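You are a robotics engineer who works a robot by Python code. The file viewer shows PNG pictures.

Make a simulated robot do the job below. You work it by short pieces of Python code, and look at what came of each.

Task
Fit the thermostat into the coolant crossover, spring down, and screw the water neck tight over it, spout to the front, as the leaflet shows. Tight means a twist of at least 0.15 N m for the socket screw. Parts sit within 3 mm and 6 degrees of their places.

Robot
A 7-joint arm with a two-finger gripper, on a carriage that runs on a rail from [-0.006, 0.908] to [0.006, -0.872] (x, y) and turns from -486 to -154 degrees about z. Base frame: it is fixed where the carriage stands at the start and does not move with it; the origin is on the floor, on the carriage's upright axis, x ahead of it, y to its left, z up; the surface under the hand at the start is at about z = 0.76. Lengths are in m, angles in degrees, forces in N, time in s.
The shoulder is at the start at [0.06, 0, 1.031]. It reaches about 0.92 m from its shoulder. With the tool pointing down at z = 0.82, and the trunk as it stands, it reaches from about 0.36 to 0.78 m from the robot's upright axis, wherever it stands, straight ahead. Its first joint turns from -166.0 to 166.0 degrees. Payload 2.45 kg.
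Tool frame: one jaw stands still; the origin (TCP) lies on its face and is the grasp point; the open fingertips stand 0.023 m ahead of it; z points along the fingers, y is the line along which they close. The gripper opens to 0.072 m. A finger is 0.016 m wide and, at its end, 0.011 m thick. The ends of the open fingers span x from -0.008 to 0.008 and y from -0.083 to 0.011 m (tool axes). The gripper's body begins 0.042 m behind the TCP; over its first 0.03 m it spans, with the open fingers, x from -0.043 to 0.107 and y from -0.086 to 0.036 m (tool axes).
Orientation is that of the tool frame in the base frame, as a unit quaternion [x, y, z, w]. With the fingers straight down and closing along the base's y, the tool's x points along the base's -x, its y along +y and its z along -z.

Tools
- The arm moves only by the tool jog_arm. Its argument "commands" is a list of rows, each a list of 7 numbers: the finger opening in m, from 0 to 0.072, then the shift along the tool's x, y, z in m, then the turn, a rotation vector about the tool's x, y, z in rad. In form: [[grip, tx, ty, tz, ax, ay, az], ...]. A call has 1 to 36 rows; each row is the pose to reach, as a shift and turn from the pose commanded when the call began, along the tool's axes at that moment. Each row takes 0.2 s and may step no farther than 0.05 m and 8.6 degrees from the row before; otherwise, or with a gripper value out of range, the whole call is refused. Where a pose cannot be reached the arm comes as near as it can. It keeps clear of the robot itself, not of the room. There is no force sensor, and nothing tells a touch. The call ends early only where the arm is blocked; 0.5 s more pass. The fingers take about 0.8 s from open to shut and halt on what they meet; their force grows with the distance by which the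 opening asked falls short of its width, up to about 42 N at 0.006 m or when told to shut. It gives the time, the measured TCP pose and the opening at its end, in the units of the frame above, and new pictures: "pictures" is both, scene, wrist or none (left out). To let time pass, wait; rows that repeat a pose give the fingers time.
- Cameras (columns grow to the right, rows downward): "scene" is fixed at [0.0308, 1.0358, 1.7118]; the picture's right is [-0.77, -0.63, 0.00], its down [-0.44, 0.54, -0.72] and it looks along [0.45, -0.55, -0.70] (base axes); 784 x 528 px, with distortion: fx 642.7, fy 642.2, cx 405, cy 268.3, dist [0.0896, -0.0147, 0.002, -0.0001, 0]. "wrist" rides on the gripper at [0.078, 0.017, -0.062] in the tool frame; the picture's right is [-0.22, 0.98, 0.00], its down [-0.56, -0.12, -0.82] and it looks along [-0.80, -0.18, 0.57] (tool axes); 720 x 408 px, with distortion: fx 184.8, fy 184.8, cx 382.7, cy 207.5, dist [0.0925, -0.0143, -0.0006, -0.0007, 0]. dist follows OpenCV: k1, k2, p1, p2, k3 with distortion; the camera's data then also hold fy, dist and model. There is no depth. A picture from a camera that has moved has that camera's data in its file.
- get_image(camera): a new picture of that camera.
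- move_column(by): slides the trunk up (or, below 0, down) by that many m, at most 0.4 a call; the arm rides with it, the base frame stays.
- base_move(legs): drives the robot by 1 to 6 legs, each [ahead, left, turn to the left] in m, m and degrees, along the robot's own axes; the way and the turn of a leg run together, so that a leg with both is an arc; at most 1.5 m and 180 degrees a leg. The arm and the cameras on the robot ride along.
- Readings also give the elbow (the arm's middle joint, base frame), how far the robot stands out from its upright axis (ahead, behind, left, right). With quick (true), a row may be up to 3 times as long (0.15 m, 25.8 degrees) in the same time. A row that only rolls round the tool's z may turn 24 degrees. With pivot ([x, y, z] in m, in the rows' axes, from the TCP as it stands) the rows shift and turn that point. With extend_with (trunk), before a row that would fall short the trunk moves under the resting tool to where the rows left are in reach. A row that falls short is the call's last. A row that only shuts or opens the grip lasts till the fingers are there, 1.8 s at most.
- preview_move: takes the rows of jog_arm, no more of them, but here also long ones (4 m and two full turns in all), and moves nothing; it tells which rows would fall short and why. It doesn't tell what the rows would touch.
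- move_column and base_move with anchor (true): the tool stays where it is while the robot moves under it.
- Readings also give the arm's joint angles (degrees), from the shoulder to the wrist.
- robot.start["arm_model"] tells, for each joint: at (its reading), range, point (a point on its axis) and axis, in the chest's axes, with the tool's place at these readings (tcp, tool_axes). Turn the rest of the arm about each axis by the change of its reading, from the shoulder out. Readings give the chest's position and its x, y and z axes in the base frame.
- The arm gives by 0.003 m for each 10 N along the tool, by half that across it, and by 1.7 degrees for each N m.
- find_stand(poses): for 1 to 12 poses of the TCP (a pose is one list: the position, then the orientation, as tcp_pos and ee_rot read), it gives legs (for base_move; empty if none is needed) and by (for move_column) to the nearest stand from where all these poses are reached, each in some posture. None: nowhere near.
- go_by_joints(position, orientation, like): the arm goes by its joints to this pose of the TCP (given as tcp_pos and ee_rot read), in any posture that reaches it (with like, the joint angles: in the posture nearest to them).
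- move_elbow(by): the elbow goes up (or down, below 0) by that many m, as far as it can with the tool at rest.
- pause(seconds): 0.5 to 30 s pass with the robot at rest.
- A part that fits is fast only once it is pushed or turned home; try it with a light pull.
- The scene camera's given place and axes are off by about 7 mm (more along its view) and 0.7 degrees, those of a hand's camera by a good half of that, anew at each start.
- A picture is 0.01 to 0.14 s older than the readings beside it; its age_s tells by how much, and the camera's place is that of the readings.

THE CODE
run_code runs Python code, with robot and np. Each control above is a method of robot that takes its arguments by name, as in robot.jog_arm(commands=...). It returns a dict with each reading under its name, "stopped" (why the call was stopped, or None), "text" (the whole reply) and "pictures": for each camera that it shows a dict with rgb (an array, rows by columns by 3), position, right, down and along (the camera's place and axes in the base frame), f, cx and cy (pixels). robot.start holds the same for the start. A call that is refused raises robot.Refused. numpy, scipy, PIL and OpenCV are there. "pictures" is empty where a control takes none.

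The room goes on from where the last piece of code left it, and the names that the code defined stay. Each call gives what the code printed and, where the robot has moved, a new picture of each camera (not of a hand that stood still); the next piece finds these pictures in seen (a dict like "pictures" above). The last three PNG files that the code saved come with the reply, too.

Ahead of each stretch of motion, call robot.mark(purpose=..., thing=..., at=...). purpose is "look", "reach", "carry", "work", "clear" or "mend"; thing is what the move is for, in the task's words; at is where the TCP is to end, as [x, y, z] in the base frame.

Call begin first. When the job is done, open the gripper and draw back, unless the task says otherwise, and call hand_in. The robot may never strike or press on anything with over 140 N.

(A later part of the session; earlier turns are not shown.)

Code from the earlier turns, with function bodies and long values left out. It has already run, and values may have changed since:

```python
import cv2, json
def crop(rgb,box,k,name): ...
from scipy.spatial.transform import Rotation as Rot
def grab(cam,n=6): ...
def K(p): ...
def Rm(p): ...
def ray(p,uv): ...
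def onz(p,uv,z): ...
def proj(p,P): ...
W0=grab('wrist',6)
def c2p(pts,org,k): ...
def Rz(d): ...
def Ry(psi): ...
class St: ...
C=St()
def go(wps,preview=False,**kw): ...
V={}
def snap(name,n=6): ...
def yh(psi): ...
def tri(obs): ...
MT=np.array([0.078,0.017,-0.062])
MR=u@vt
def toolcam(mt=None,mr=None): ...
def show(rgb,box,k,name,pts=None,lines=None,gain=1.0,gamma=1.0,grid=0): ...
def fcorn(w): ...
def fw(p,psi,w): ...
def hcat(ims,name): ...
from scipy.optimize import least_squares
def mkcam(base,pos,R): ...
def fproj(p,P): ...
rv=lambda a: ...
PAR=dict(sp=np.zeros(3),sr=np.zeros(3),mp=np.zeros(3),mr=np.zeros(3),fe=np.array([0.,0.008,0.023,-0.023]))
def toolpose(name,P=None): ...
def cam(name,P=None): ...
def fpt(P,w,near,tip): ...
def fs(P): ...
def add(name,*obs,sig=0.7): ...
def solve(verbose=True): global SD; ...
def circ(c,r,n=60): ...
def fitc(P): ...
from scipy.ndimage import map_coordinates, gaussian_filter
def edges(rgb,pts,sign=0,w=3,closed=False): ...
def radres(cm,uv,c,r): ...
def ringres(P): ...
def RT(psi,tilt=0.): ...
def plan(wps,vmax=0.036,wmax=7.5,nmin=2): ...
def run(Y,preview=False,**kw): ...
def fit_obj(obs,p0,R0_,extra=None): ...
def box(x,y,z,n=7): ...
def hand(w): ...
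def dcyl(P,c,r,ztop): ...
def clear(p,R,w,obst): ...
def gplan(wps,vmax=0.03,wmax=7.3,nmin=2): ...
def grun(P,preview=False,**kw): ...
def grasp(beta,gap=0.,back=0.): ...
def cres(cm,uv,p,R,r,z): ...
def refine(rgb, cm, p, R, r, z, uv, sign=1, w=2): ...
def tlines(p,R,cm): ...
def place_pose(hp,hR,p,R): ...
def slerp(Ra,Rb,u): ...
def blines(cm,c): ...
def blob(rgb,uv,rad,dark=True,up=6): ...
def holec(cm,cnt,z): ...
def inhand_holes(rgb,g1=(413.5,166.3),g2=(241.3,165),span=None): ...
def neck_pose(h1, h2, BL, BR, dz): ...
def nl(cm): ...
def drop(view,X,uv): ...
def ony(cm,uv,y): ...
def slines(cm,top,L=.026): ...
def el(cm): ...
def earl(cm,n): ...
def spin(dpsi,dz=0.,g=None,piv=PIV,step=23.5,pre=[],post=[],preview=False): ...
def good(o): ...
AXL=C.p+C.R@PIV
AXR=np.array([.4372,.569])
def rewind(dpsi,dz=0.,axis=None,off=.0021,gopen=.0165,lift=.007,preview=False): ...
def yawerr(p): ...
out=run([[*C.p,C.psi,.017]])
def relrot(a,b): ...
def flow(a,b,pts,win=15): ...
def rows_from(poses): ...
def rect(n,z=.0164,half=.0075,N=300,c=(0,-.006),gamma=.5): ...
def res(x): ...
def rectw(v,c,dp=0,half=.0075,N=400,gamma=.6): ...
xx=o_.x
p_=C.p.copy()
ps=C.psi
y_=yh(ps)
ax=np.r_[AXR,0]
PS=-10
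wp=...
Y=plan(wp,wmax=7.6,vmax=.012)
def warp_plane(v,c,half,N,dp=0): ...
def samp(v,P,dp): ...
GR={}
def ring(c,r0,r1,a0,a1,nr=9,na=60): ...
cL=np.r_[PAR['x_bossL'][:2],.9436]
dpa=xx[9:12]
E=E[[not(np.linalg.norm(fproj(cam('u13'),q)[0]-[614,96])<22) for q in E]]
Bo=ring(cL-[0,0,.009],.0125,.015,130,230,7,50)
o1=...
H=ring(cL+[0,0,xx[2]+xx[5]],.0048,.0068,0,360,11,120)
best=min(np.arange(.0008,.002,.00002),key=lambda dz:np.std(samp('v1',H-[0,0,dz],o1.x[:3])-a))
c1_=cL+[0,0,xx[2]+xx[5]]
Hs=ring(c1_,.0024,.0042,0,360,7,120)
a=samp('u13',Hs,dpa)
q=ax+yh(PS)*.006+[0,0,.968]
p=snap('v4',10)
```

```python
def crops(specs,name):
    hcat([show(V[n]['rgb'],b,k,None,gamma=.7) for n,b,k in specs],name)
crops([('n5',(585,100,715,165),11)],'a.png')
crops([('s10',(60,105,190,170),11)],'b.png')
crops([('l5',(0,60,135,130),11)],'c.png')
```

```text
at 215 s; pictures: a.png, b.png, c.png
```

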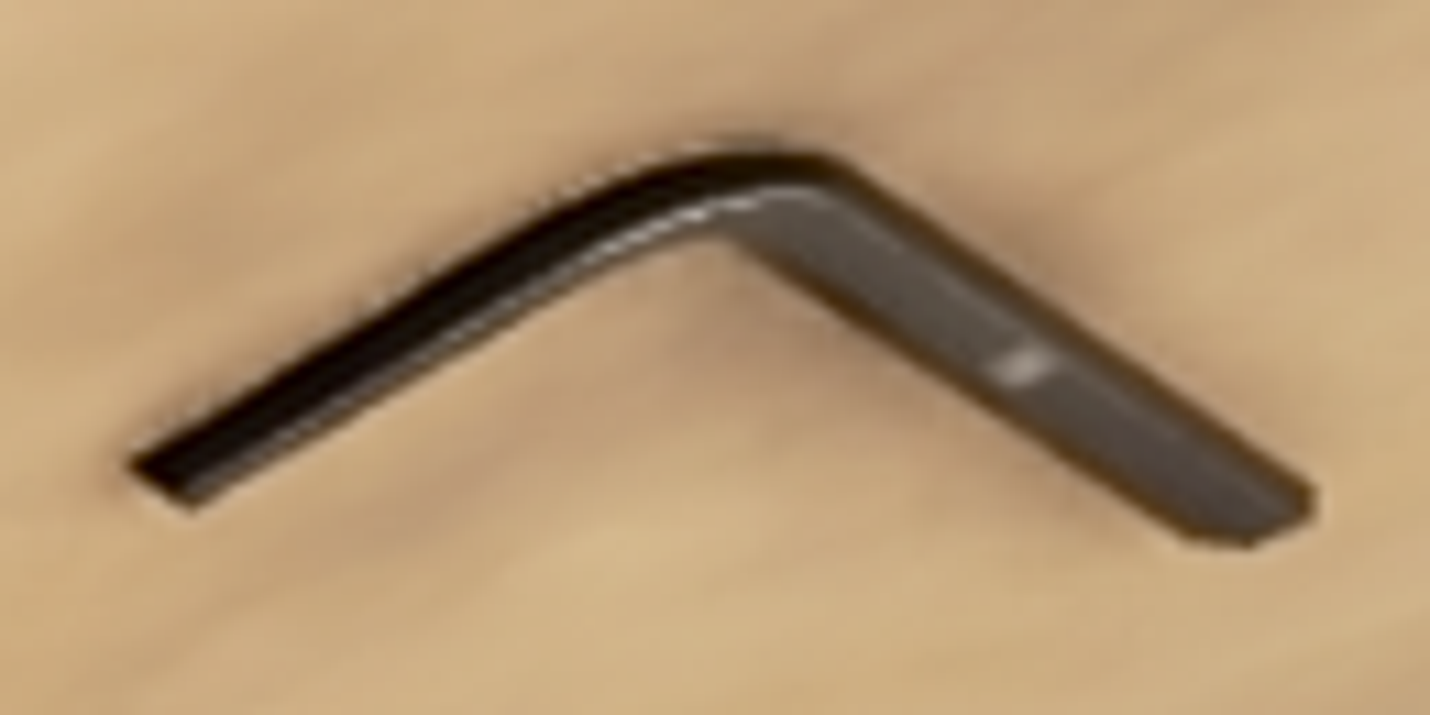

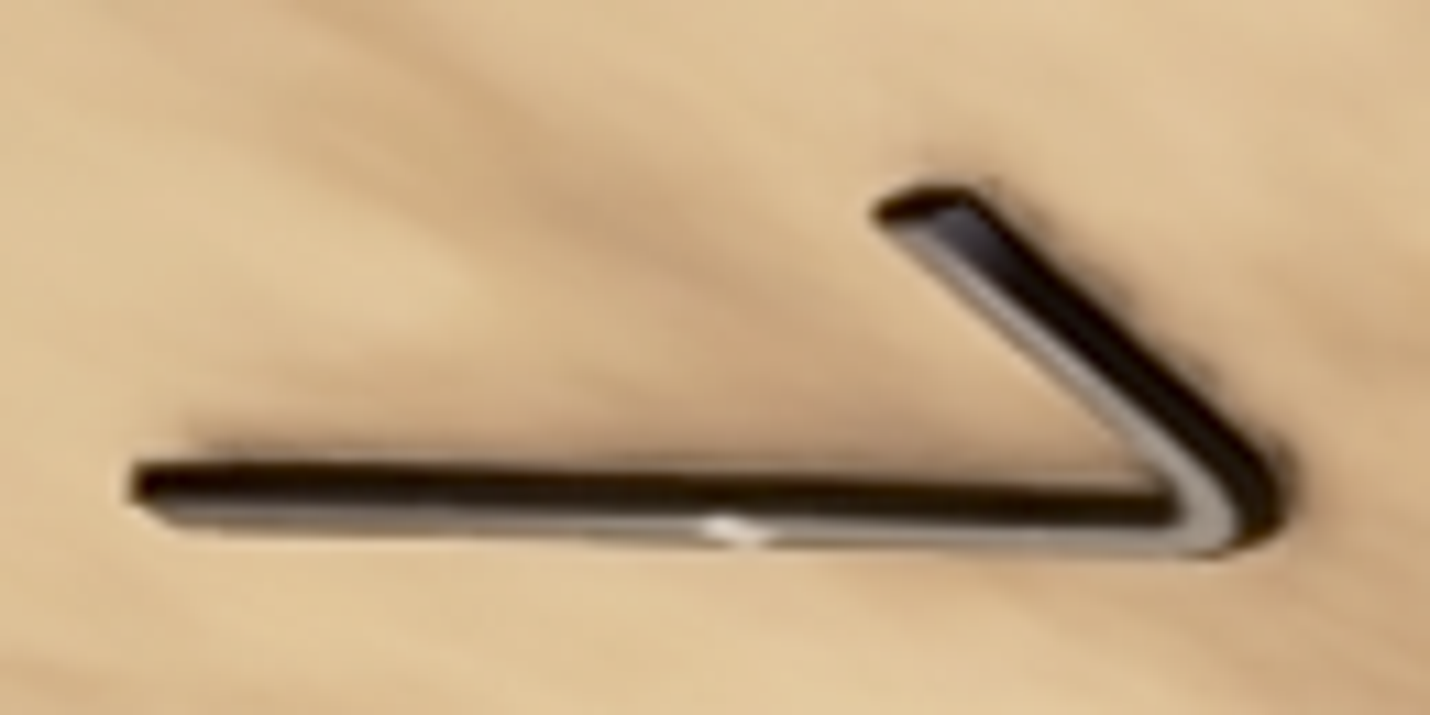

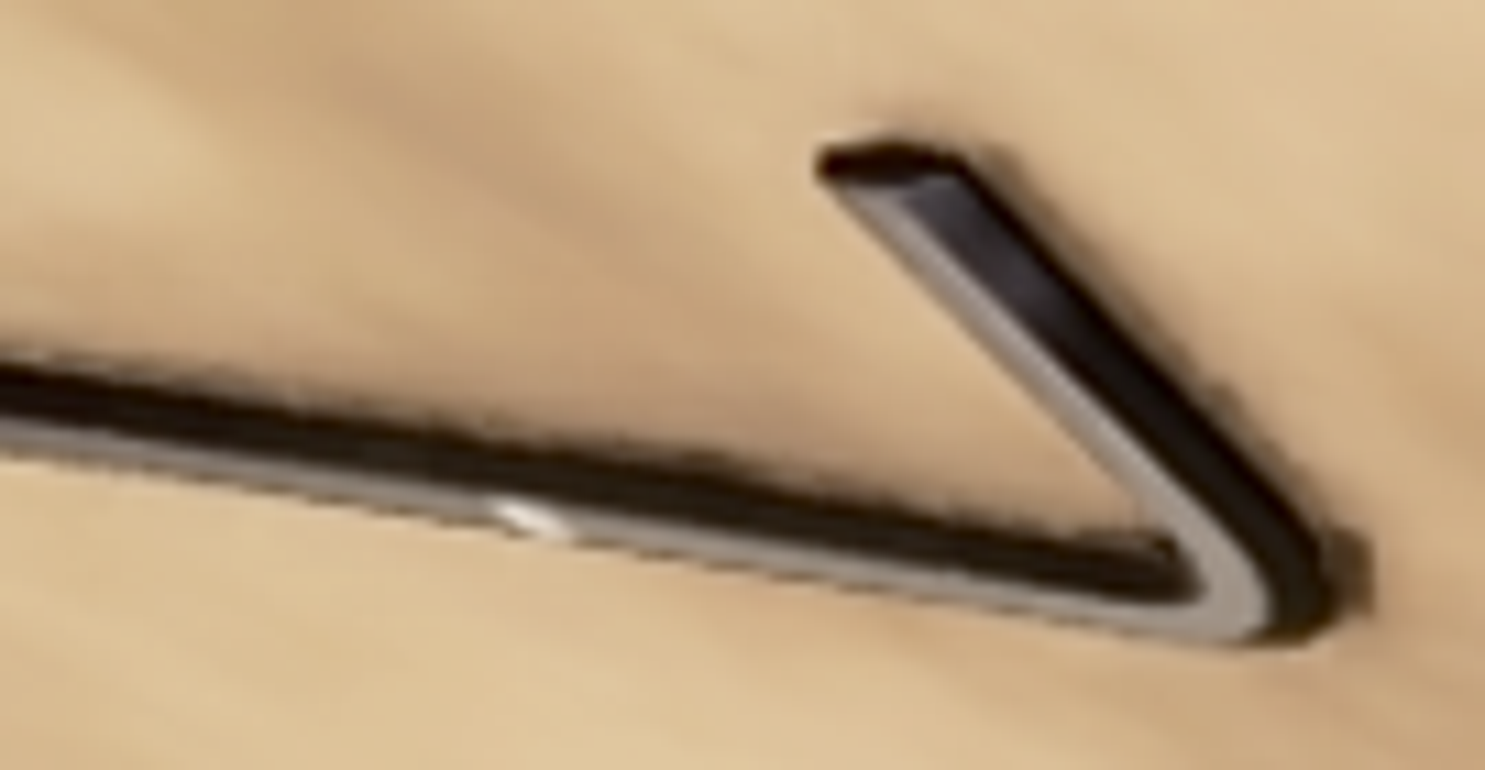

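```python
import inspect
picks={'n5':((585,100),{'se':(160,480),'b':(770,185),'le':(1255,515),'m':(1025,365)}),
's10':((60,105),{'se':(925,205),'b':(1240,520),'le':(145,490),'m':(738,530)}),
'l5':((0,60),{'se':(890,162),'b':(1270,605),'m':(533,520)})}
for k in ['se','b','le','m']:
    obs=[]
    for v,(o,d) in picks.items():
        if k in d:
            uv=c2p(d[k],o,11); obs.append((cam(v),uv)); print(k,v,np.round(onz(cam(v),[uv],0.863)[0],4))
    print(k,'tri',tri(obs))
S=grab('scene',8)
cs=cam('S')
uv=fproj(cs,[[0.47,0.92,0.863]]); print(uv)
x,y=uv[0].astype(int)
show(S['rgb'],(max(0,x-70),y-50,x+70,y+50),8,'a.png')
show(S['rgb'],(0,0,784,528),1.5,'b.png')
```

```text
se n5 [0.4842 0.8764 0.863 ]
se s10 [0.484  0.8745 0.863 ]
se l5 [0.4844 0.8744 0.863 ]
se tri (array([0.4841, 0.8758, 0.8625]), array([0.746 , 0.3937, 0.4502]))
b n5 [0.4574 0.8966 0.863 ]
b s10 [0.4566 0.8906 0.863 ]
b l5 [0.4571 0.8901 0.863 ]
b tri (array([0.4564, 0.8933, 0.8625]), array([2.328 , 1.0326, 1.3288]))
le n5 [0.4907 0.9755 0.863 ]
le s10 [0.4912 0.974  0.863 ]
le tri (array([0.4911, 0.9764, 0.8622]), array([0.3135, 0.3135]))
m n5 [0.4744 0.9362 0.863 ]
m s10 [0.471  0.9333 0.863 ]
m l5 [0.471  0.9333 0.863 ]
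m tri (array([0.4716, 0.929 , 0.866 ]), array([1.0928, 0.5838, 0.5101]))
[[200.1028 545.8693]]
at 215 s; pictures: a.png, b.png
```

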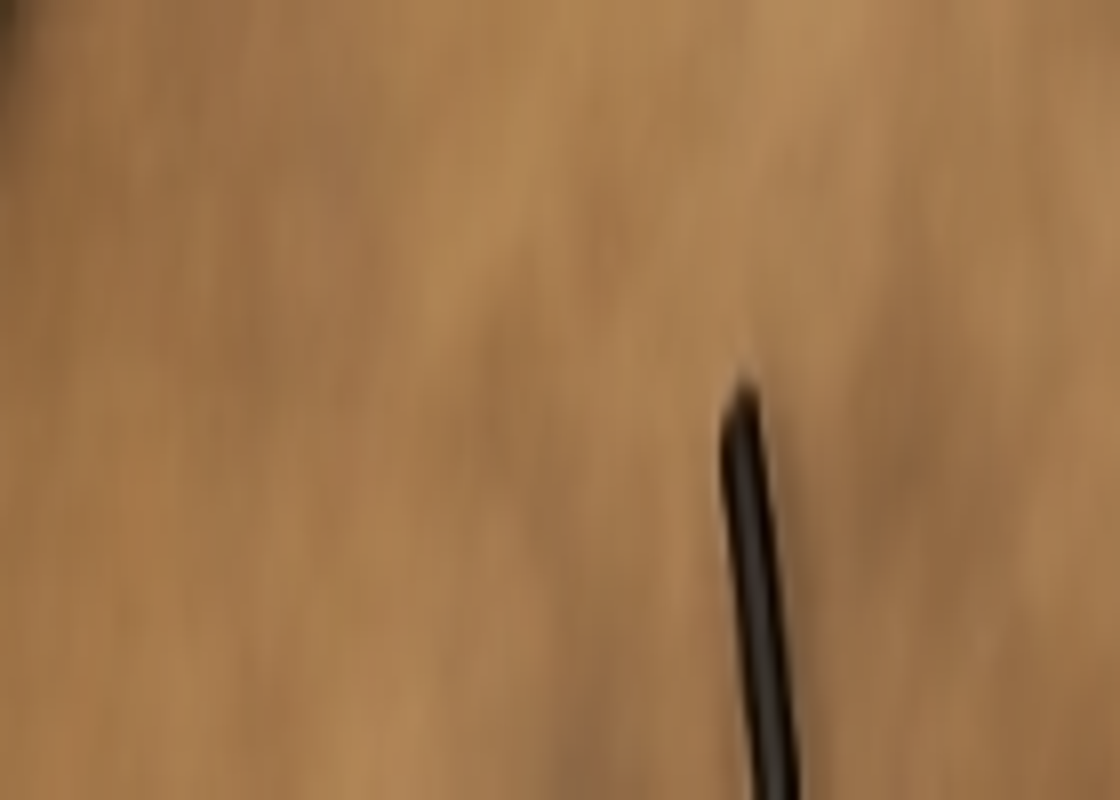

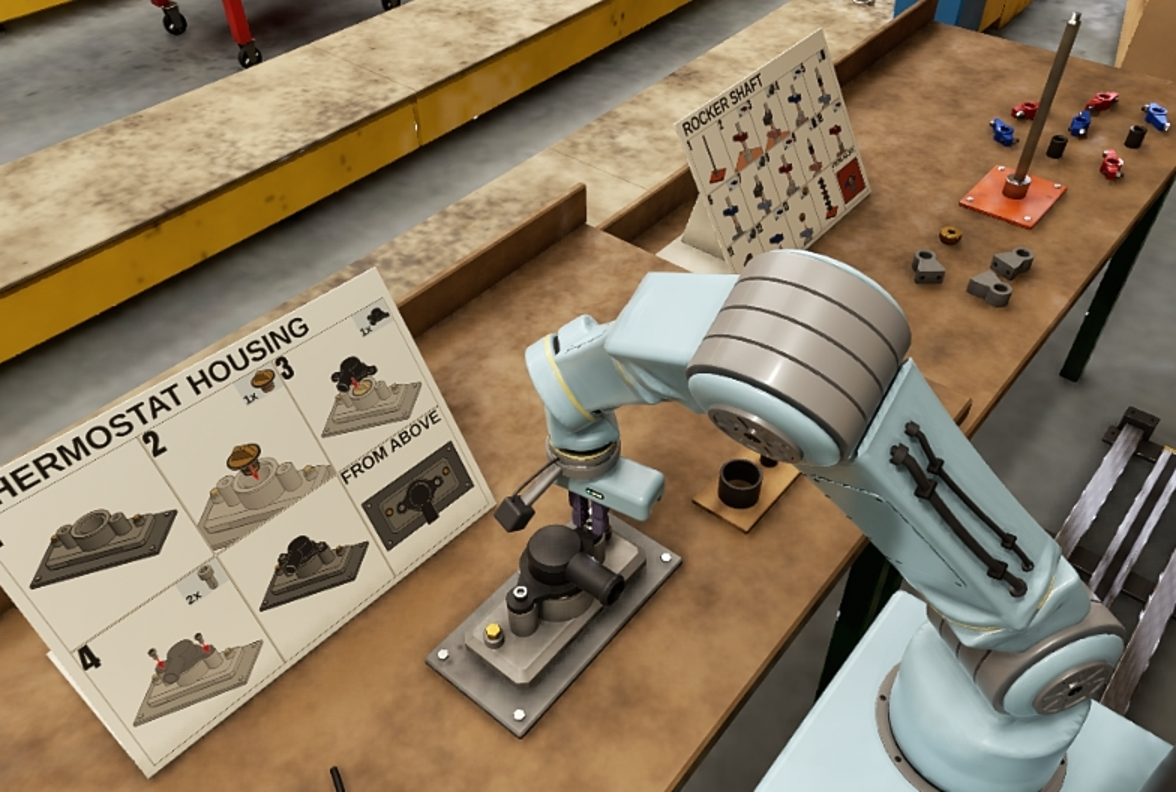

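```python
import json
print(json.dumps(robot.start['arm_model'],indent=0)[:2500].replace('\n',' '))
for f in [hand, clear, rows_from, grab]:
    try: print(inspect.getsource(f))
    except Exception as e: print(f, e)
r=robot.get_image(camera='scene')
print({k:v for k,v in r.items() if k not in('pictures',)})
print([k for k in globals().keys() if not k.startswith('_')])
show(S['rgb'],(310,190,470,390),5,'a.png')
```

```text
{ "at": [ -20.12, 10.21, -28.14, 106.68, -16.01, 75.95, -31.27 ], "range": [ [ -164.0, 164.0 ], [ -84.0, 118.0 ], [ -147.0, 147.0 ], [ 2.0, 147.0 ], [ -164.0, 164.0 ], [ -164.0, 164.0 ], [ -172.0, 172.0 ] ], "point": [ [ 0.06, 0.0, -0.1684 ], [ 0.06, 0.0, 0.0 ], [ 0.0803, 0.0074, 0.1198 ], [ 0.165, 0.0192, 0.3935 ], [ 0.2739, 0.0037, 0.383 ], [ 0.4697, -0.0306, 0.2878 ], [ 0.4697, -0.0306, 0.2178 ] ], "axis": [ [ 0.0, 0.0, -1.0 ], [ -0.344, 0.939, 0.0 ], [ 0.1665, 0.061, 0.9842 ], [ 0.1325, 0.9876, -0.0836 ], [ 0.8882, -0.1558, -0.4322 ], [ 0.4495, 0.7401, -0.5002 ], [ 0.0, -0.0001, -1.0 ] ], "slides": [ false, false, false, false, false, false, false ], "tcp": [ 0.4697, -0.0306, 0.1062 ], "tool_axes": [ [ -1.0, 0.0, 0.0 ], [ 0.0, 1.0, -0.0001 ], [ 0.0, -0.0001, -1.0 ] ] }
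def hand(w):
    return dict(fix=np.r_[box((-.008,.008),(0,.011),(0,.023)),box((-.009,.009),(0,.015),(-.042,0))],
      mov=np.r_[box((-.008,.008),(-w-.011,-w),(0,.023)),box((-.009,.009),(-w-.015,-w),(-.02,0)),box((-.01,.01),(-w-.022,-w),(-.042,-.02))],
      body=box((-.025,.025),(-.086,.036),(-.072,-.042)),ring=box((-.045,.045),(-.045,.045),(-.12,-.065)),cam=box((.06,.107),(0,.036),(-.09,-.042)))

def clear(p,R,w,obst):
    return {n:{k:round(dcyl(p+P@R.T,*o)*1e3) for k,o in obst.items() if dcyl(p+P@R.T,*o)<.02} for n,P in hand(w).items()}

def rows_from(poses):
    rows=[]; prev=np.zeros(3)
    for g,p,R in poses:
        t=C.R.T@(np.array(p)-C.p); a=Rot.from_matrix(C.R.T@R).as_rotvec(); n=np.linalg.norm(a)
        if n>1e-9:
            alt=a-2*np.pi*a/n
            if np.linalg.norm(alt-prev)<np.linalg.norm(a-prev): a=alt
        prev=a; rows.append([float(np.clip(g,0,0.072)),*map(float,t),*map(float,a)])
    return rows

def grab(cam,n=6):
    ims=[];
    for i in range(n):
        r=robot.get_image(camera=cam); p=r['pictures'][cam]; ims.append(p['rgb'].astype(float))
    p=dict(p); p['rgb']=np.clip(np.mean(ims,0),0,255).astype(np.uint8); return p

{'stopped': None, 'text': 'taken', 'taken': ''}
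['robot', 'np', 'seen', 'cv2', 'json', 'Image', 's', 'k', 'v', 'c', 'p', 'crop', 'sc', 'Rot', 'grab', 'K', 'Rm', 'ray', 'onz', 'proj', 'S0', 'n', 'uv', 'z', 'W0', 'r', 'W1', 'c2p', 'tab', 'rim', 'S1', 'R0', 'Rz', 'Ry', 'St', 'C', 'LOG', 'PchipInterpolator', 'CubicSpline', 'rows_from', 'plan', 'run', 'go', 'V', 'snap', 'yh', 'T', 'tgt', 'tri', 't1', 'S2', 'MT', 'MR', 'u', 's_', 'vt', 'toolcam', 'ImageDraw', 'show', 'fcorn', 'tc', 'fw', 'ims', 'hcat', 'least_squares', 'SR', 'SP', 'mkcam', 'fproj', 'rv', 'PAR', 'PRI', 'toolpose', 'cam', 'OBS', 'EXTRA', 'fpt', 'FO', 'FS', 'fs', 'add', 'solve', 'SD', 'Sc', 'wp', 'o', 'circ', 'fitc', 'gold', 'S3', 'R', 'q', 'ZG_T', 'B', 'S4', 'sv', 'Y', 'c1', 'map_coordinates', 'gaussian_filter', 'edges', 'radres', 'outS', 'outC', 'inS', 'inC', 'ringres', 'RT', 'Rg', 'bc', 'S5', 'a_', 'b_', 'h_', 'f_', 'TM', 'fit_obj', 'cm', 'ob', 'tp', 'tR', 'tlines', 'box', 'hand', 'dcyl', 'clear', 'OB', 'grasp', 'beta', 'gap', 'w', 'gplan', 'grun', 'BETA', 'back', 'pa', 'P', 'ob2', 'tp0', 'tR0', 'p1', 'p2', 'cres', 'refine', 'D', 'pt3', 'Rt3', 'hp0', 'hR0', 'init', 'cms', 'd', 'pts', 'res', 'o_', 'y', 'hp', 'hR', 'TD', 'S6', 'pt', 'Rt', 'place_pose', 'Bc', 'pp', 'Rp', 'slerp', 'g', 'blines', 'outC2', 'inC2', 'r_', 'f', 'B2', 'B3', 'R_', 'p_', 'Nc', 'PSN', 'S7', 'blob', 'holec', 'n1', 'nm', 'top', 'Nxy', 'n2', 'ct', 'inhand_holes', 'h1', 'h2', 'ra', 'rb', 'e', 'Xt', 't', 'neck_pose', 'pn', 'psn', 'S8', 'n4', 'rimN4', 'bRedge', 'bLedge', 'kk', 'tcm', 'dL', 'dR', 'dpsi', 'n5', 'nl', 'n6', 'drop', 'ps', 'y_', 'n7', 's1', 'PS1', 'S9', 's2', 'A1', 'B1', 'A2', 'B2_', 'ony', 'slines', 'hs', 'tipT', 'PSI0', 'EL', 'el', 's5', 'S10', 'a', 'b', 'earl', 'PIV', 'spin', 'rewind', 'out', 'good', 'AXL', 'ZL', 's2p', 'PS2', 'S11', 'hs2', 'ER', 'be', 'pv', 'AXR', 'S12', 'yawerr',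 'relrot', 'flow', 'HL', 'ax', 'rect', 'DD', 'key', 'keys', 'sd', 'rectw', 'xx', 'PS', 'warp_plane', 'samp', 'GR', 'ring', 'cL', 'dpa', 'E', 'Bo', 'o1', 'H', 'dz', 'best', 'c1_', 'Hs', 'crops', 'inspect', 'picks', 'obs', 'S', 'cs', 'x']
at 215 s; pictures: a.png
```

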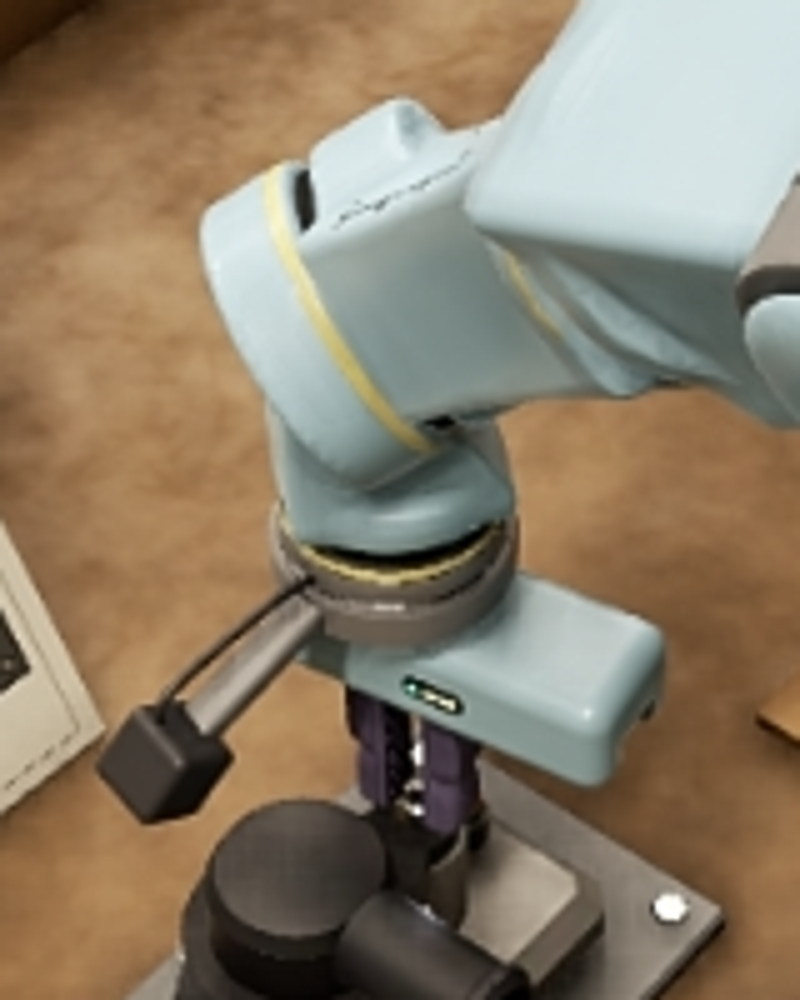

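```python
print({k:v for k,v in robot.start.items() if k not in('pictures','arm_model','text')})
print({k:v for k,v in out.items() if k not in('pictures','text')})
print(robot.preview_move(commands=[[0.017,0,0,-0.03,0,0,0]]))
```

```text
{'stopped': None, 'time_s': 0.0, 'tcp_pos': [0.4697, -0.0315, 1.1382], 'ee_rot': [-0.001, 1.0, 0.0, 0.0], 'width': 0.0723, 'joint angles': [-20.1, 10.2, -28.1, 106.7, -16.0, 76.0, -31.3], 'elbow': [0.1657, 0.0184, 1.423], 'trunk travel left (down, up)': [-0.514, 0.076], 'robot x, y, heading': [-0.0015, 0.0016, 0.1], 'stands out': [0.531, 0.228, 1.119, 1.083], 'chest position': [0.0001, 0.0006, 1.0312], 'chest axes': [[1.0, 0.0, 0.0], [0.0, 1.0, 0.0], [0.0, 0.0, 1.0]]}
{'stopped': None, 'time_s': 177.7, 'tcp_pos': [0.4409, 0.5643, 0.9677], 'ee_rot': [0.953, 0.303, 0.0, 0.0], 'width': 0.0168, 'joint angles': [-66.3, 45.5, -75.3, 125.0, 37.5, 66.4, 84.8], 'elbow': [0.2083, 0.7311, 1.3073], "joints allow a turn about the tool's z of": [160.0, -360.0], 'trunk travel left (down, up)': [-0.514, 0.076], 'robot x, y, heading': [-0.0036, 0.4717, 0.2], 'stands out': [0.546, 0.228, 0.646, 1.555], 'chest position': [-0.0033, 0.4729, 1.0312], 'chest axes': [[1.0, 0.0031, 0.0], [-0.0031, 1.0, 0.0], [0.0, 0.0, 1.0]]}
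{'stopped': None, 'text': 'every row is in reach', 'every row is in reach': '', 'pictures': {}}
at 215 s; pictures: scene, wrist
```

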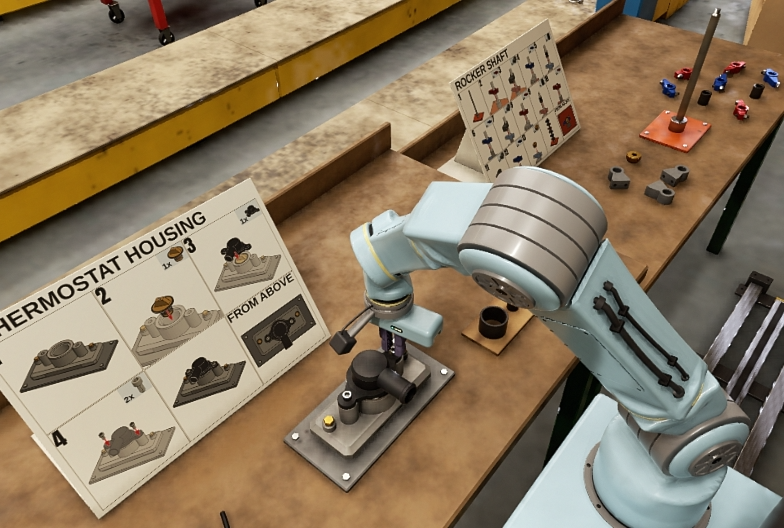

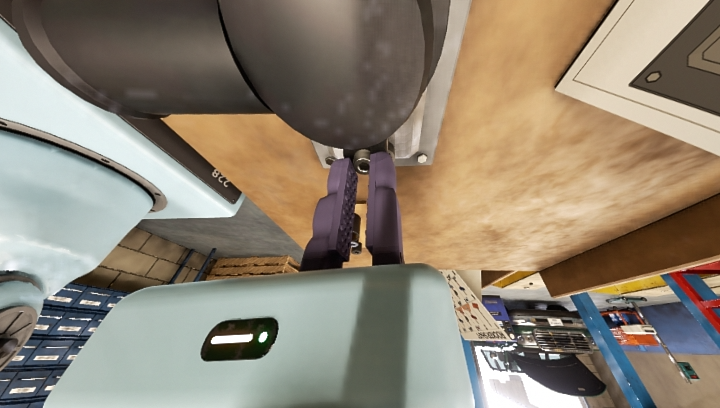

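```python
AM=robot.start['arm_model']; Q0=np.array(AM['at']); AP=np.array(AM['point']); AA=np.array(AM['axis']); AA/=np.linalg.norm(AA,axis=1)[:,None]; QR=np.array(AM['range'])
TA=np.array(AM['tool_axes']).T
def fk(q,ch=(-0.0033,0.4729,1.0312),hd=0.2):
    R=Rz(hd); t=np.array(ch,float); P=[]; A=[]
    for i in range(7):
        P.append(R@AP[i]+t); A.append(R@AA[i])
        Ri=Rot.from_rotvec(AA[i]*np.radians(q[i]-Q0[i])).as_matrix()
        t=t+R@(AP[i]-Ri@AP[i]); R=R@Ri
    return R@np.array(AM['tcp'])+t, R@TA, np.array(P), np.array(A)
print(fk([-66.3, 45.5, -75.3, 125.0, 37.5, 66.4, 84.8])[:3])
def ikstep(q,p,R,ch,hd=0.2,it=30):
    q=np.array(q,float)
    for _ in range(it):
        pt,Rt,P,A=fk(q,ch,hd); e=np.r_[p-pt,0.3*Rot.from_matrix(R@Rt.T).as_rotvec()]
        if np.linalg.norm(e)<1e-5: break
        J=np.r_[np.cross(A,pt-P).T,0.3*A.T]
        dq=J.T@np.linalg.solve(J@J.T+1e-4*np.eye(6),e); dq*=min(1,0.3/np.abs(dq).max())
        q=np.clip(q+np.degrees(dq),QR[:,0],QR[:,1])
    return q,np.linalg.norm(e)
def follow(q,poses,ch,hd=0.2):
    Qs=[];E=[]
    for g,p,R in poses:
        q,e=ikstep(q,np.array(p),R,ch,hd); Qs.append(q);E.append(e)
    return np.array(Qs),np.array(E)
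def RH(h,up=True):
    z=np.array([np.cos(np.radians(h)),np.sin(np.radians(h)),0]); y=np.array([0,0,1. if up else -1.]); return np.c_[np.cross(y,z),y,z]
def gpl(p0,R0_,wps,**k):
    sv=(C.p,C.R); C.p,C.R=np.array(p0),R0_
    try: return gplan(wps,**k)
    finally: C.p,C.R=sv
ch=(-0.0033,0.4729,1.0312)
qn=np.array([-59,32.5,-59,124,26,53,41.])
le=np.array([0.491,0.9755]); ud=np.array([np.cos(np.radians(68)),np.sin(np.radians(68))]); cor=np.array([0.4553,0.8867])
d=0.065; pk=np.r_[cor+d*ud,0.8835]
for up,psi in [(True,68),(False,-112)]:
  for by in [0.4729,0.3,0.7,0.88]:
    ch=(-0.0033,by,1.0312)
    P=gpl(C.p,C.R,[(C.p+[0,0,.06],C.R,0),(pk+[0,0,0.1],Ry(psi),0),(pk,Ry(psi),0)])
    Qs,E=follow(qn,P,ch); qk=Qs[-1]; print('up',up,'by',by,'key',np.round(qk),round(E.max(),4))
    for nm,ax,h in [('L',AXL,90),('L',AXL,270),('R',AXR,90),('R',AXR,45)]:
        R=RH(h,up); tip=np.array([d if up else -d,-0.034 if up else 0.028,0.02]); pt=np.r_[ax[:2],0.948]-R@tip
        P=gpl(pk,Ry(psi),[(pk+[0,0,0.1],Ry(psi),0),(pt+[0,0,0.08],R,0),(pt,R,0)])
        Qs,E=follow(qk,P,ch); pp_=fk(Qs[-1],ch)[2]
        print('    ',nm,h,np.round(Qs[-1]),round(E.max(),4),'elbow',np.round(pp_[3],2),'wrist',np.round(pp_[5],2))
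```

```text
(array([0.4401, 0.5648, 0.9669]), array([[ 0.8167,  0.577 , -0.0008],
       [ 0.577 , -0.8167, -0.0012],
       [-0.0013,  0.0005, -1.    ]]), array([[0.0567, 0.4731, 0.8628],
       [0.0567, 0.4731, 1.0312],
       [0.0914, 0.5527, 1.1165],
       [0.2088, 0.7301, 1.3088],
       [0.3032, 0.6879, 1.2697],
       [0.4403, 0.565 , 1.1485],
       [0.4402, 0.5649, 1.0785]]))
up True by 0.4729 key [-55.  56. -13.  72.  -3.  62. -45.] 0.0
     L 90 [   9.   47.   11.  118.   56.   99. -105.] 0.0 elbow [0.38 0.43 1.28] wrist [0.5  0.47 0.98]
     L 270 [ -62.   52.  -15.  104.  -84.  130. -161.] 0.0148 elbow [0.22 0.77 1.25] wrist [0.37 0.87 0.98]
     R 90 [  19.   47.    7.  115.   40.  109. -107.] 0.0 elbow [0.37 0.37 1.28] wrist [0.5  0.37 0.98]
     R 45 [  25.   42.    7.  145.   82.  108. -133.] 0.0 elbow [0.33 0.35 1.31] wrist [0.34 0.38 0.98]
up True by 0.3 key [-54.  79.  24.  19. -52.  96. -36.] 0.0578
     L 90 [ 27.  96.  87. 111.   0.   6. -10.] 0.0579 elbow [0.43 0.15 0.99] wrist [0.5  0.47 0.98]
     L 270 [ -83.   75.  -49.   66.  -90.  161. -172.] 0.8075 elbow [0.13 0.69 1.11] wrist [0.37 0.87 0.98]
     R 90 [ 15.  51.  31. 117.  67.  78. -97.] 0.456 elbow [0.39 0.24 1.26] wrist [0.5  0.37 0.98]
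     R 45 [ 37.  75.  68. 146.   0. -78.  49.] 0.0578 elbow [0.39 0.09 1.12] wrist [0.34 0.38 0.98]
up True by 0.7 key [-39.  40. -12. 109.   5.  38. -60.] 0.0
     L 90 [  27.   50.   -0.  106.   21.  125. -113.] 0.0 elbow [0.35 0.55 1.26] wrist [0.5  0.47 0.98]
     L 270 [ -39.   44.  -13.  134.  -91.  101. -129.] 0.0 elbow [0.3  0.89 1.3 ] wrist [0.37 0.87 0.98]
     R 90 [  37.   54.    1.   94.    5.  138. -116.] 0.0 elbow [0.34 0.49 1.24] wrist [0.5  0.37 0.98]
     R 45 [  42.   46.   -8.  121.   49.  119. -117.] 0.0 elbow [0.29 0.48 1.29] wrist [0.34 0.38 0.98]
up True by 0.88 key [-15.  35.  -9. 121.   4.  29. -77.] 0.0
     L 90 [  45.   59.    3.   81.   -9.  151. -120.] 0.0 elbow [0.32 0.62 1.21] wrist [0.5  0.47 0.98]
     L 270 [ -20.   45.  -26.  142. -114.   85. -111.] 0.0 elbow [0.36 0.97 1.29] wrist [0.37 0.87 0.98]
     R 90 [  62.   73.   32.   56.  -32.  158. -104.] 0.0 elbow [0.26 0.54 1.12] wrist [0.5  0.37 0.98]
     R 45 [  54.   57.  -10.   89.   33.  133. -107.] 0.0 elbow [0.26 0.59 1.22] wrist [0.34 0.38 0.98]
up False by 0.4729 key [-75.  69. -60.  72.  36.  83. 102.] 0.0
     L 90 [-17.  50. -23. 118.  46. 135.  55.] 0.0 elbow [0.38 0.56 1.27] wrist [0.5  0.47 0.98]
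     L 270 [-64.  53. -17. 104. -82. 127.  20.] 0.0 elbow [0.22 0.78 1.25] wrist [0.37 0.87 0.98]
     R 90 [ -2.  50. -21. 115.  30. 139.  51.] 0.0 elbow [0.39 0.47 1.26] wrist [0.5  0.37 0.98]
     R 45 [ -3.  46. -25. 145.  64. 141.  37.] 0.0 elbow [0.37 0.47 1.29] wrist [0.34 0.38 0.98]
up False by 0.3 key [-57.  86.  19.   2. -52. 108. 135.] 0.0553
     L 90 [ -4.  52.  23. 111.  80.  80.  81.] 0.5359 elbow [0.39 0.34 1.26] wrist [0.5  0.47 0.98]
     L 270 [ -42.  118. -147.   20. -116.  164. -172.] 0.7165 elbow [0.35 0.54 0.87] wrist [0.6  0.72 0.77]
     R 90 [ 14.  52.  30. 117.  67.  78.  82.] 0.4581 elbow [0.39 0.24 1.25] wrist [0.5  0.37 0.98]
     R 45 [ -8.  43.   9. 145. 111. 116.  42.] 0.5407 elbow [0.36 0.35 1.3 ] wrist [0.34 0.38 0.98]
up False by 0.7 key [-69.  56. -59. 109.  44.  63.  74.] 0.0
     L 90 [ 13.  53. -20. 106.  10. 148.  45.] 0.0 elbow [0.39 0.61 1.25] wrist [0.5  0.47 0.98]
     L 270 [-66.  56. -47. 134. -68.  71.  46.] 0.0 elbow [0.23 1.01 1.23] wrist [0.37 0.87 0.98]
     R 90 [ 28.  56. -14.  94.  -6. 157.  43.] 0.0 elbow [0.37 0.53 1.23] wrist [0.5  0.37 0.98]
     R 45 [ 27.  50. -28. 121.  37. 144.  45.] 0.0 elbow [0.35 0.53 1.26] wrist [0.34 0.38 0.98]
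up False by 0.88 key [-49.  49. -56. 121.  48.  53.  50.] 0.0
     L 90 [ 41.  60.  -3.  81. -14. 159.  51.] 0.0 elbow [0.33 0.64 1.2 ] wrist [0.5  0.47 0.98]
     L 270 [-55.  88. -77. 142. -70.  12.  74.] 0.0 elbow [0.32 1.19 1.04] wrist [0.37 0.87 0.98]
     R 90 [ 62.  73.  31.  56. -32. 159.  75.] 0.0 elbow [0.26 0.54 1.12] wrist [0.5  0.37 0.98]
     R 45 [ 43.  60. -28.  89.  21. 161.  50.] 0.0 elbow [0.31 0.61 1.2 ] wrist [0.34 0.38 0.98]
at 215 s; pictures: none, as the robot has not moved
```

```python
D_=0.055
pk=np.r_[cor+D_*ud,0.8835]
def keypose(ax,h,z=0.948,tip=None):
    R=RH(h); tip=np.array([D_,-0.034,0.0205]) if tip is None else tip
    return np.r_[ax[:2],z]-R@tip,R
pL,RL=keypose(AXL,259); pL2,RL2=keypose(AXL,240); pR,RR=keypose(AXR,70); pR2,RR2=keypose(AXR,50)
up=np.array([0,0,1.])
seq=[(0.017,C.p+.06*up,C.R),(0.02,pk+.1*up,Ry(68)),(0.02,pk,Ry(68)),(0,pk+.1*up,Ry(68)),(0,pL+.05*up,RL),(0,pL,RL),(0,pL2,RL2)]
print(robot.preview_move(commands=rows_from(seq))['text'])
for by in [0.4729,0.55,0.62,0.68,0.75]:
    ch=(-0.0033,by,1.0312); q=qn; p0,R0_=C.p+[0,by-0.4729,0.06],C.R; print('by',by)
    for nm,wps in [('key',[(pk+.1*up,Ry(68),0),(pk,Ry(68),0)]),('L',[(pk+.1*up,Ry(68),0),(pL+.05*up,RL,0),(pL,RL,0)]),('L2',[(pL2,RL2,0)]),('mid',[(pL2+.05*up,RL2,0),(np.array([0.43,0.62,1.06]),Ry(68),0)]),('R',[(pR+.05*up,RR,0),(pR,RR,0)]),('R2',[(pR2,RR2,0)])]:
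        P=gpl(p0,R0_,wps); Qs,E=follow(q,P,ch); q=Qs[-1]; p0,R0_=P[-1][1],P[-1][2]; pp_=fk(q,ch)
        print('   ',nm,len(P),np.round(q),round(E.max(),4),'elbow',np.round(pp_[2][3],2),'wrist',np.round(pp_[2][5],2),'ax6',np.round(pp_[3][5],2))
def quat(R): return list(map(float,Rot.from_matrix(R).as_quat()))
print(robot.find_stand(poses=[[*map(float,p),*quat(R)] for p,R in [(pk,Ry(68)),(pL,RL),(pL2,RL2),(pR,RR),(pR2,RR2)]])['text'])
```

```text
would fall short: row 5, 6, 7 (row 5: joint 6 at its end (1 is at the shoulder); short by 0.145 m and 98.0 degrees; another posture of the arm reaches the last pose; with extend_with the robot looks for a place from which the rows are in reach)
by 0.4729
    key 39 [-55.  55. -13.  75.  -2.  61. -46.] 0.0 elbow [0.26 0.76 1.24] wrist [0.48 0.94 1.07] ax6 [-0.33  0.8  -0.5 ]
    L 32 [ -58.   55.  -15.   96.  -88.  144. -172.] 0.0529 elbow [0.25 0.77 1.24] wrist [0.42 0.88 0.98] ax6 [-0.21 -0.47 -0.86]
    L2 4 [ -63.   63.  -34.   85.  -89.  164. -172.] 0.16 elbow [0.25 0.8  1.19] wrist [0.49 0.88 0.98] ax6 [ 0.05 -0.6  -0.8 ]
    mid 30 [-59.  17. -46. 117.  -1.  61. -79.] 0.2423 elbow [0.15 0.58 1.41] wrist [0.43 0.62 1.24] ax6 [ 0.16  0.85 -0.5 ]
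    R 31 [   2.   45.  -19.  130.   50.  128. -129.] 0.0 elbow [0.37 0.45 1.29] wrist [0.42 0.36 0.98] ax6 [ 0.81  0.24 -0.54]
    R2 4 [   2.   44.  -19.  143.   66.  131. -138.] 0.0 elbow [0.36 0.45 1.3 ] wrist [0.35 0.38 0.98] ax6 [ 0.77  0.01 -0.64]
by 0.55
    key 39 [-51.  48. -14.  90.   2.  51. -50.] 0.0 elbow [0.27 0.8  1.28] wrist [0.48 0.94 1.07] ax6 [-0.27  0.82 -0.5 ]
    L 32 [ -45.   49.   -4.  108.  -89.  135. -157.] 0.0 elbow [0.29 0.78 1.27] wrist [0.42 0.88 0.98] ax6 [-0.43 -0.43 -0.79]
    L2 4 [ -44.   54.  -11.   97.  -87.  151. -172.] 0.0053 elbow [0.31 0.79 1.24] wrist [0.49 0.88 0.98] ax6 [-0.34 -0.38 -0.86]
    mid 30 [-26.  11. -18. 121. -11.  58. -77.] 0.0739 elbow [0.16 0.59 1.42] wrist [0.43 0.62 1.24] ax6 [ 0.14  0.85 -0.5 ]
    R 31 [  21.   45.   -9.  125.   43.  120. -121.] 0.0 elbow [0.35 0.43 1.29] wrist [0.42 0.36 0.98] ax6 [ 0.87  0.22 -0.45]
    R2 4 [  21.   43.  -11.  138.   60.  120. -130.] 0.0 elbow [0.34 0.43 1.3 ] wrist [0.35 0.38 0.98] ax6 [ 0.83 -0.04 -0.55]
by 0.62
    key 39 [-47.  43. -14. 101.   5.  43. -56.] 0.0 elbow [0.27 0.84 1.3 ] wrist [0.48 0.94 1.07] ax6 [-0.19  0.85 -0.5 ]
    L 32 [ -42.   47.   -9.  117.  -84.  121. -147.] 0.0 elbow [0.3  0.83 1.28] wrist [0.42 0.88 0.98] ax6 [-0.56 -0.4  -0.73]
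    L2 4 [ -40.   51.  -14.  106.  -79.  135. -161.] 0.0 elbow [0.32 0.83 1.26] wrist [0.49 0.88 0.98] ax6 [-0.49 -0.29 -0.82]
    mid 30 [-22.  10. -25. 122. -10.  57. -90.] 0.0 elbow [0.16 0.65 1.42] wrist [0.43 0.62 1.24] ax6 [ 0.32  0.81 -0.5 ]
    R 31 [  25.   47.  -14.  118.   31.  130. -124.] 0.0 elbow [0.35 0.48 1.28] wrist [0.42 0.36 0.98] ax6 [ 0.85  0.22 -0.48]
    R2 4 [  25.   45.  -19.  130.   47.  129. -130.] 0.0 elbow [0.34 0.48 1.29] wrist [0.35 0.38 0.98] ax6 [ 0.83 -0.04 -0.55]
by 0.68
    key 39 [-42.  40. -14. 109.   7.  39. -61.] 0.0 elbow [0.28 0.87 1.32] wrist [0.48 0.94 1.07] ax6 [-0.1   0.86 -0.5 ]
    L 32 [ -39.   46.  -13.  123.  -84.  110. -141.] 0.0 elbow [0.31 0.88 1.29] wrist [0.42 0.88 0.98] ax6 [-0.63 -0.39 -0.67]
    L2 4 [ -37.   50.  -17.  112.  -77.  123. -155.] 0.0 elbow [0.33 0.87 1.27] wrist [0.49 0.88 0.98] ax6 [-0.57 -0.25 -0.78]
    mid 30 [ -15.   11.  -28.  121.   -9.   58. -100.] 0.0 elbow [0.17 0.69 1.42] wrist [0.43 0.62 1.24] ax6 [ 0.46  0.74 -0.5 ]
    R 31 [  30.   50.  -15.  110.   23.  137. -125.] 0.0 elbow [0.34 0.5  1.26] wrist [0.42 0.36 0.98] ax6 [ 0.83  0.23 -0.5 ]
    R2 4 [  29.   48.  -22.  123.   39.  136. -130.] 0.0 elbow [0.33 0.51 1.28] wrist [0.35 0.38 0.98] ax6 [ 0.83 -0.05 -0.55]
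by 0.75
    key 39 [-35.  38. -15. 115.  10.  34. -70.] 0.0 elbow [0.29 0.9  1.33] wrist [0.48 0.94 1.07] ax6 [ 0.02  0.87 -0.5 ]
    L 32 [ -36.   46.  -20.  129.  -86.   99. -134.] 0.0 elbow [0.32 0.93 1.29] wrist [0.42 0.88 0.98] ax6 [-0.71 -0.37 -0.6 ]
    L2 4 [ -33.   49.  -23.  117.  -76.  111. -150.] 0.0 elbow [0.34 0.92 1.27] wrist [0.49 0.88 0.98] ax6 [-0.63 -0.21 -0.75]
    mid 30 [  -6.   14.  -30.  118.   -7.   59. -112.] 0.0 elbow [0.19 0.75 1.42] wrist [0.43 0.62 1.24] ax6 [ 0.61  0.62 -0.5 ]
    R 31 [  36.   54.  -16.   99.   12.  147. -128.] 0.0 elbow [0.33 0.54 1.24] wrist [0.42 0.36 0.98] ax6 [ 0.81  0.24 -0.53]
    R2 4 [  33.   51.  -26.  112.   29.  146. -132.] 0.0 elbow [0.33 0.55 1.26] wrist [0.35 0.38 0.98] ax6 [ 0.82 -0.03 -0.57]
legs: [[-0.0002, 0.0786, 0.0]]
by: 0.0
at 215 s; pictures: scene, wrist
```

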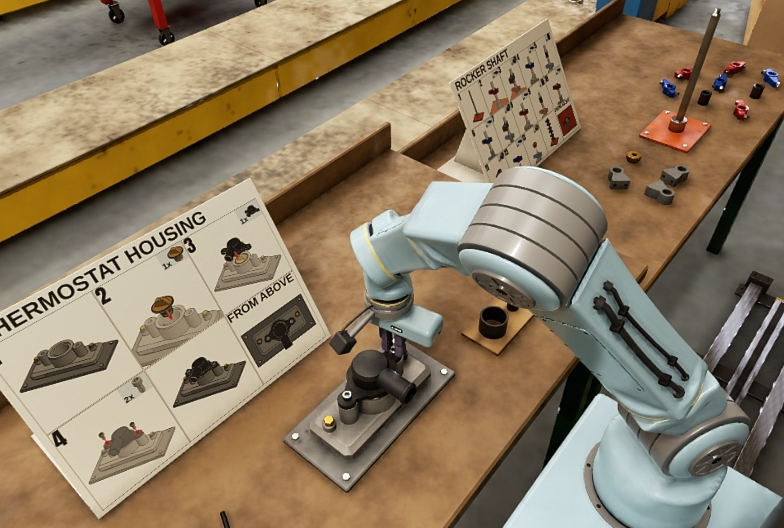

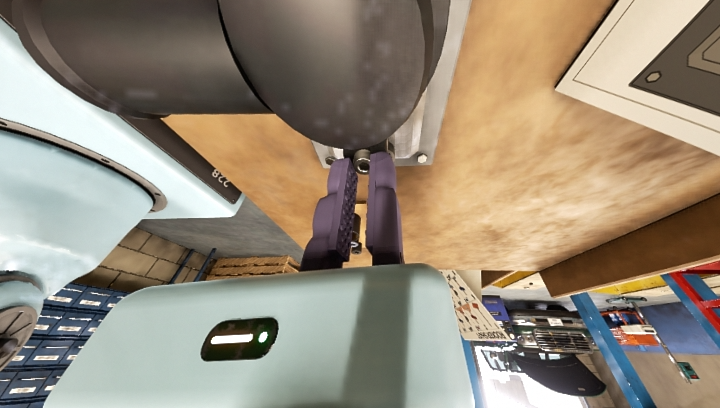

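```python
for v in ['u16','l1','l2','l3','l4','l5','l6','l7','l8','l9','v1','v2','v3','v4']:
    print(v,V[v]['cp'],round(V[v]['psi'],1),np.round(cam(v)['position'],3), np.round(fproj(cam(v),[[0.4358,0.6729,0.9518],[0.4366,0.5688,0.9518]]).ravel()))
v5=snap('v5',16)
PAR['v_v5']=np.array([0,0,-0.007,0,0,0])
ims=[rectw(v,(0.4366,0.5688,0.9518),half=0.009,N=300) for v in ['l7','l8','l9','v1','v5']]
ims2=[rectw(v,(0.4358,0.6729,0.9518),half=0.009,N=300) for v in ['l7','l8','l9','v1','v5']]
hcat(ims,'a.png'); hcat(ims2,'b.png')
```

```text
u16 [0.4406 0.5641 0.9676] -145.0 [0.513 0.588 1.028] [ 72.  90. 361. 176.]
l1 [0.4313 0.6665 1.006 ] 140.0 [0.473 0.603 1.066] [ 362.  135.  554. -129.]
l2 [0.4372 0.667  0.9697] 185.0 [0.512 0.652 1.03 ] [362. 173. 568. 150.]
l3 [0.441  0.6772 0.9689] -45.0 [0.405 0.744 1.029] [360. 173. 311. 239.]
l4 [0.4416 0.6696 0.9686] -125.0 [0.501 0.716 1.029] [361. 175. 455. 231.]
l5 [0.4367 0.667  0.9685] -180.0 [0.509 0.645 1.029] [362. 175. 584. 138.]
l6 [0.4345 0.6674 0.9685] -202.0 [0.494 0.62  1.029] [363. 175. 645.  21.]
l7 [0.4345 0.6674 0.9775] -202.0 [0.494 0.62  1.038] [363. 164. 622.  12.]
l8 [0.4345 0.6674 0.969 ] -202.0 [0.494 0.62  1.029] [363. 174. 643.  20.]
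l9 [0.4345 0.6674 0.969 ] -202.0 [0.494 0.62  1.029] [363. 174. 643.  19.]
v1 [0.4385 0.5764 0.968 ] -10.0 [0.371 0.61  1.028] [609.  91. 358. 174.]
v2 [0.4382 0.5749 0.968 ] -10.0 [0.37  0.609 1.028] [615.  90. 361. 174.]
v3 [0.4431 0.57   0.968 ] -80.0 [0.452 0.646 1.028] [468. 593. 361. 175.]
v4 [0.4431 0.57   0.9815] -80.0 [0.453 0.646 1.041] [322. -91. 362. 159.]
at 215 s; pictures: a.png, b.png
```

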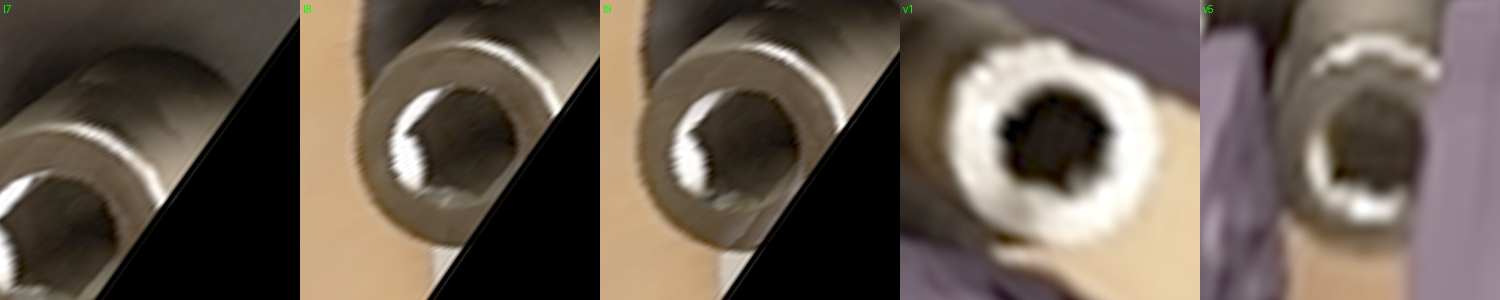

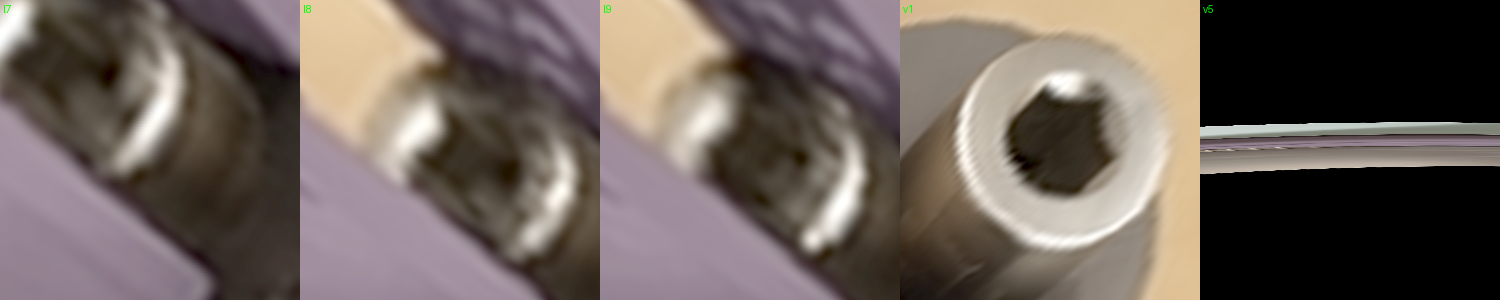

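```python
def predcam(p,R): 
    return mkcam(W0,np.array(p)+R@(MT+PAR['mp']),R@rv(PAR['mr'])@MR)
HD=np.array([[0.4358,0.6729,0.9518],[0.4366,0.5688,0.9518]])
for p,ps in [((0.455,0.60,1.017),-10),((0.465,0.60,1.017),-10),((0.47,0.595,1.017),0),((0.475,0.60,1.017),0)]:
    print(p,ps,np.round(fproj(predcam(p,Ry(ps)),HD).ravel()))
robot.mark(purpose='clear',thing='socket screw',at=[0.47,0.595,1.017])
Y=[[*C.p-[0,0,0.004],C.psi,0.017,0]]
sv=(C.p.copy(),C.g); C.p=np.array(Y[0][:3]); C.g=0.017
Y2=plan([((0.4445,0.570,1.0),-80,0.017),((0.452,0.577,1.014),-60,0.017),((0.47,0.595,1.017),0,0.017)],vmax=0.02)
C.p,C.g=sv
print(np.round(Y2,4))
out=run(np.r_[np.array(Y),Y2])
k1=snap('k1',12)
hcat([rectw('k1',HD[0],half=0.009,N=500),rectw('k1',HD[1],half=0.009,N=500)],'a.png')
```

```text
(0.455, 0.6, 1.017) -10 [494.  29. 320. 115.]
(0.465, 0.6, 1.017) -10 [497.  -1. 310. 100.]
(0.47, 0.595, 1.017) 0 [519.  14. 315.  76.]
(0.475, 0.6, 1.017) 0 [511.   1. 301.  67.]
[[  0.4432   0.57     0.9815 -80.       0.017    0.    ]
 [  0.4438   0.57     0.9927 -80.       0.017    0.    ]
 [  0.4451   0.5702   1.0026 -79.5338   0.017    0.    ]
 [  0.4472   0.572    1.0084 -74.5152   0.017    0.    ]
 [  0.4498   0.5747   1.0124 -66.6994   0.017    0.    ]
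 [  0.4522   0.5772   1.0141 -59.4774   0.017    0.    ]
 [  0.4542   0.5792   1.0147 -53.3772   0.017    0.    ]
 [  0.4562   0.5811   1.0152 -47.2769   0.017    0.    ]
 [  0.4582   0.583    1.0157 -41.1767   0.017    0.    ]
 [  0.4602   0.5849   1.0161 -35.0764   0.017    0.    ]
 [  0.462    0.5868   1.0164 -28.9762   0.017    0.    ]
 [  0.4638   0.5886   1.0166 -22.8759   0.017    0.    ]
 [  0.4656   0.5904   1.0168 -16.7757   0.017    0.    ]
 [  0.4673   0.5921   1.0169 -10.6754   0.017    0.    ]
 [  0.4688   0.5937   1.017   -4.8802   0.017    0.    ]
 [  0.4697   0.5947   1.017   -1.2201   0.017    0.    ]
 [  0.47     0.595    1.017    0.       0.017    0.    ]]
rows 18 t 218.5 cmd [0.47  0.595 1.017] 0.0 0.0 err mm [ 2.  -0.1 -0.8] deg [ 0.    0.34 -0.23] w 0.0173 j [-45.7, 23.9, -37.5, 114.7, 4.6, 56.0, -17.3] stopped None
at 218 s; pictures: scene, wrist, a.png
```

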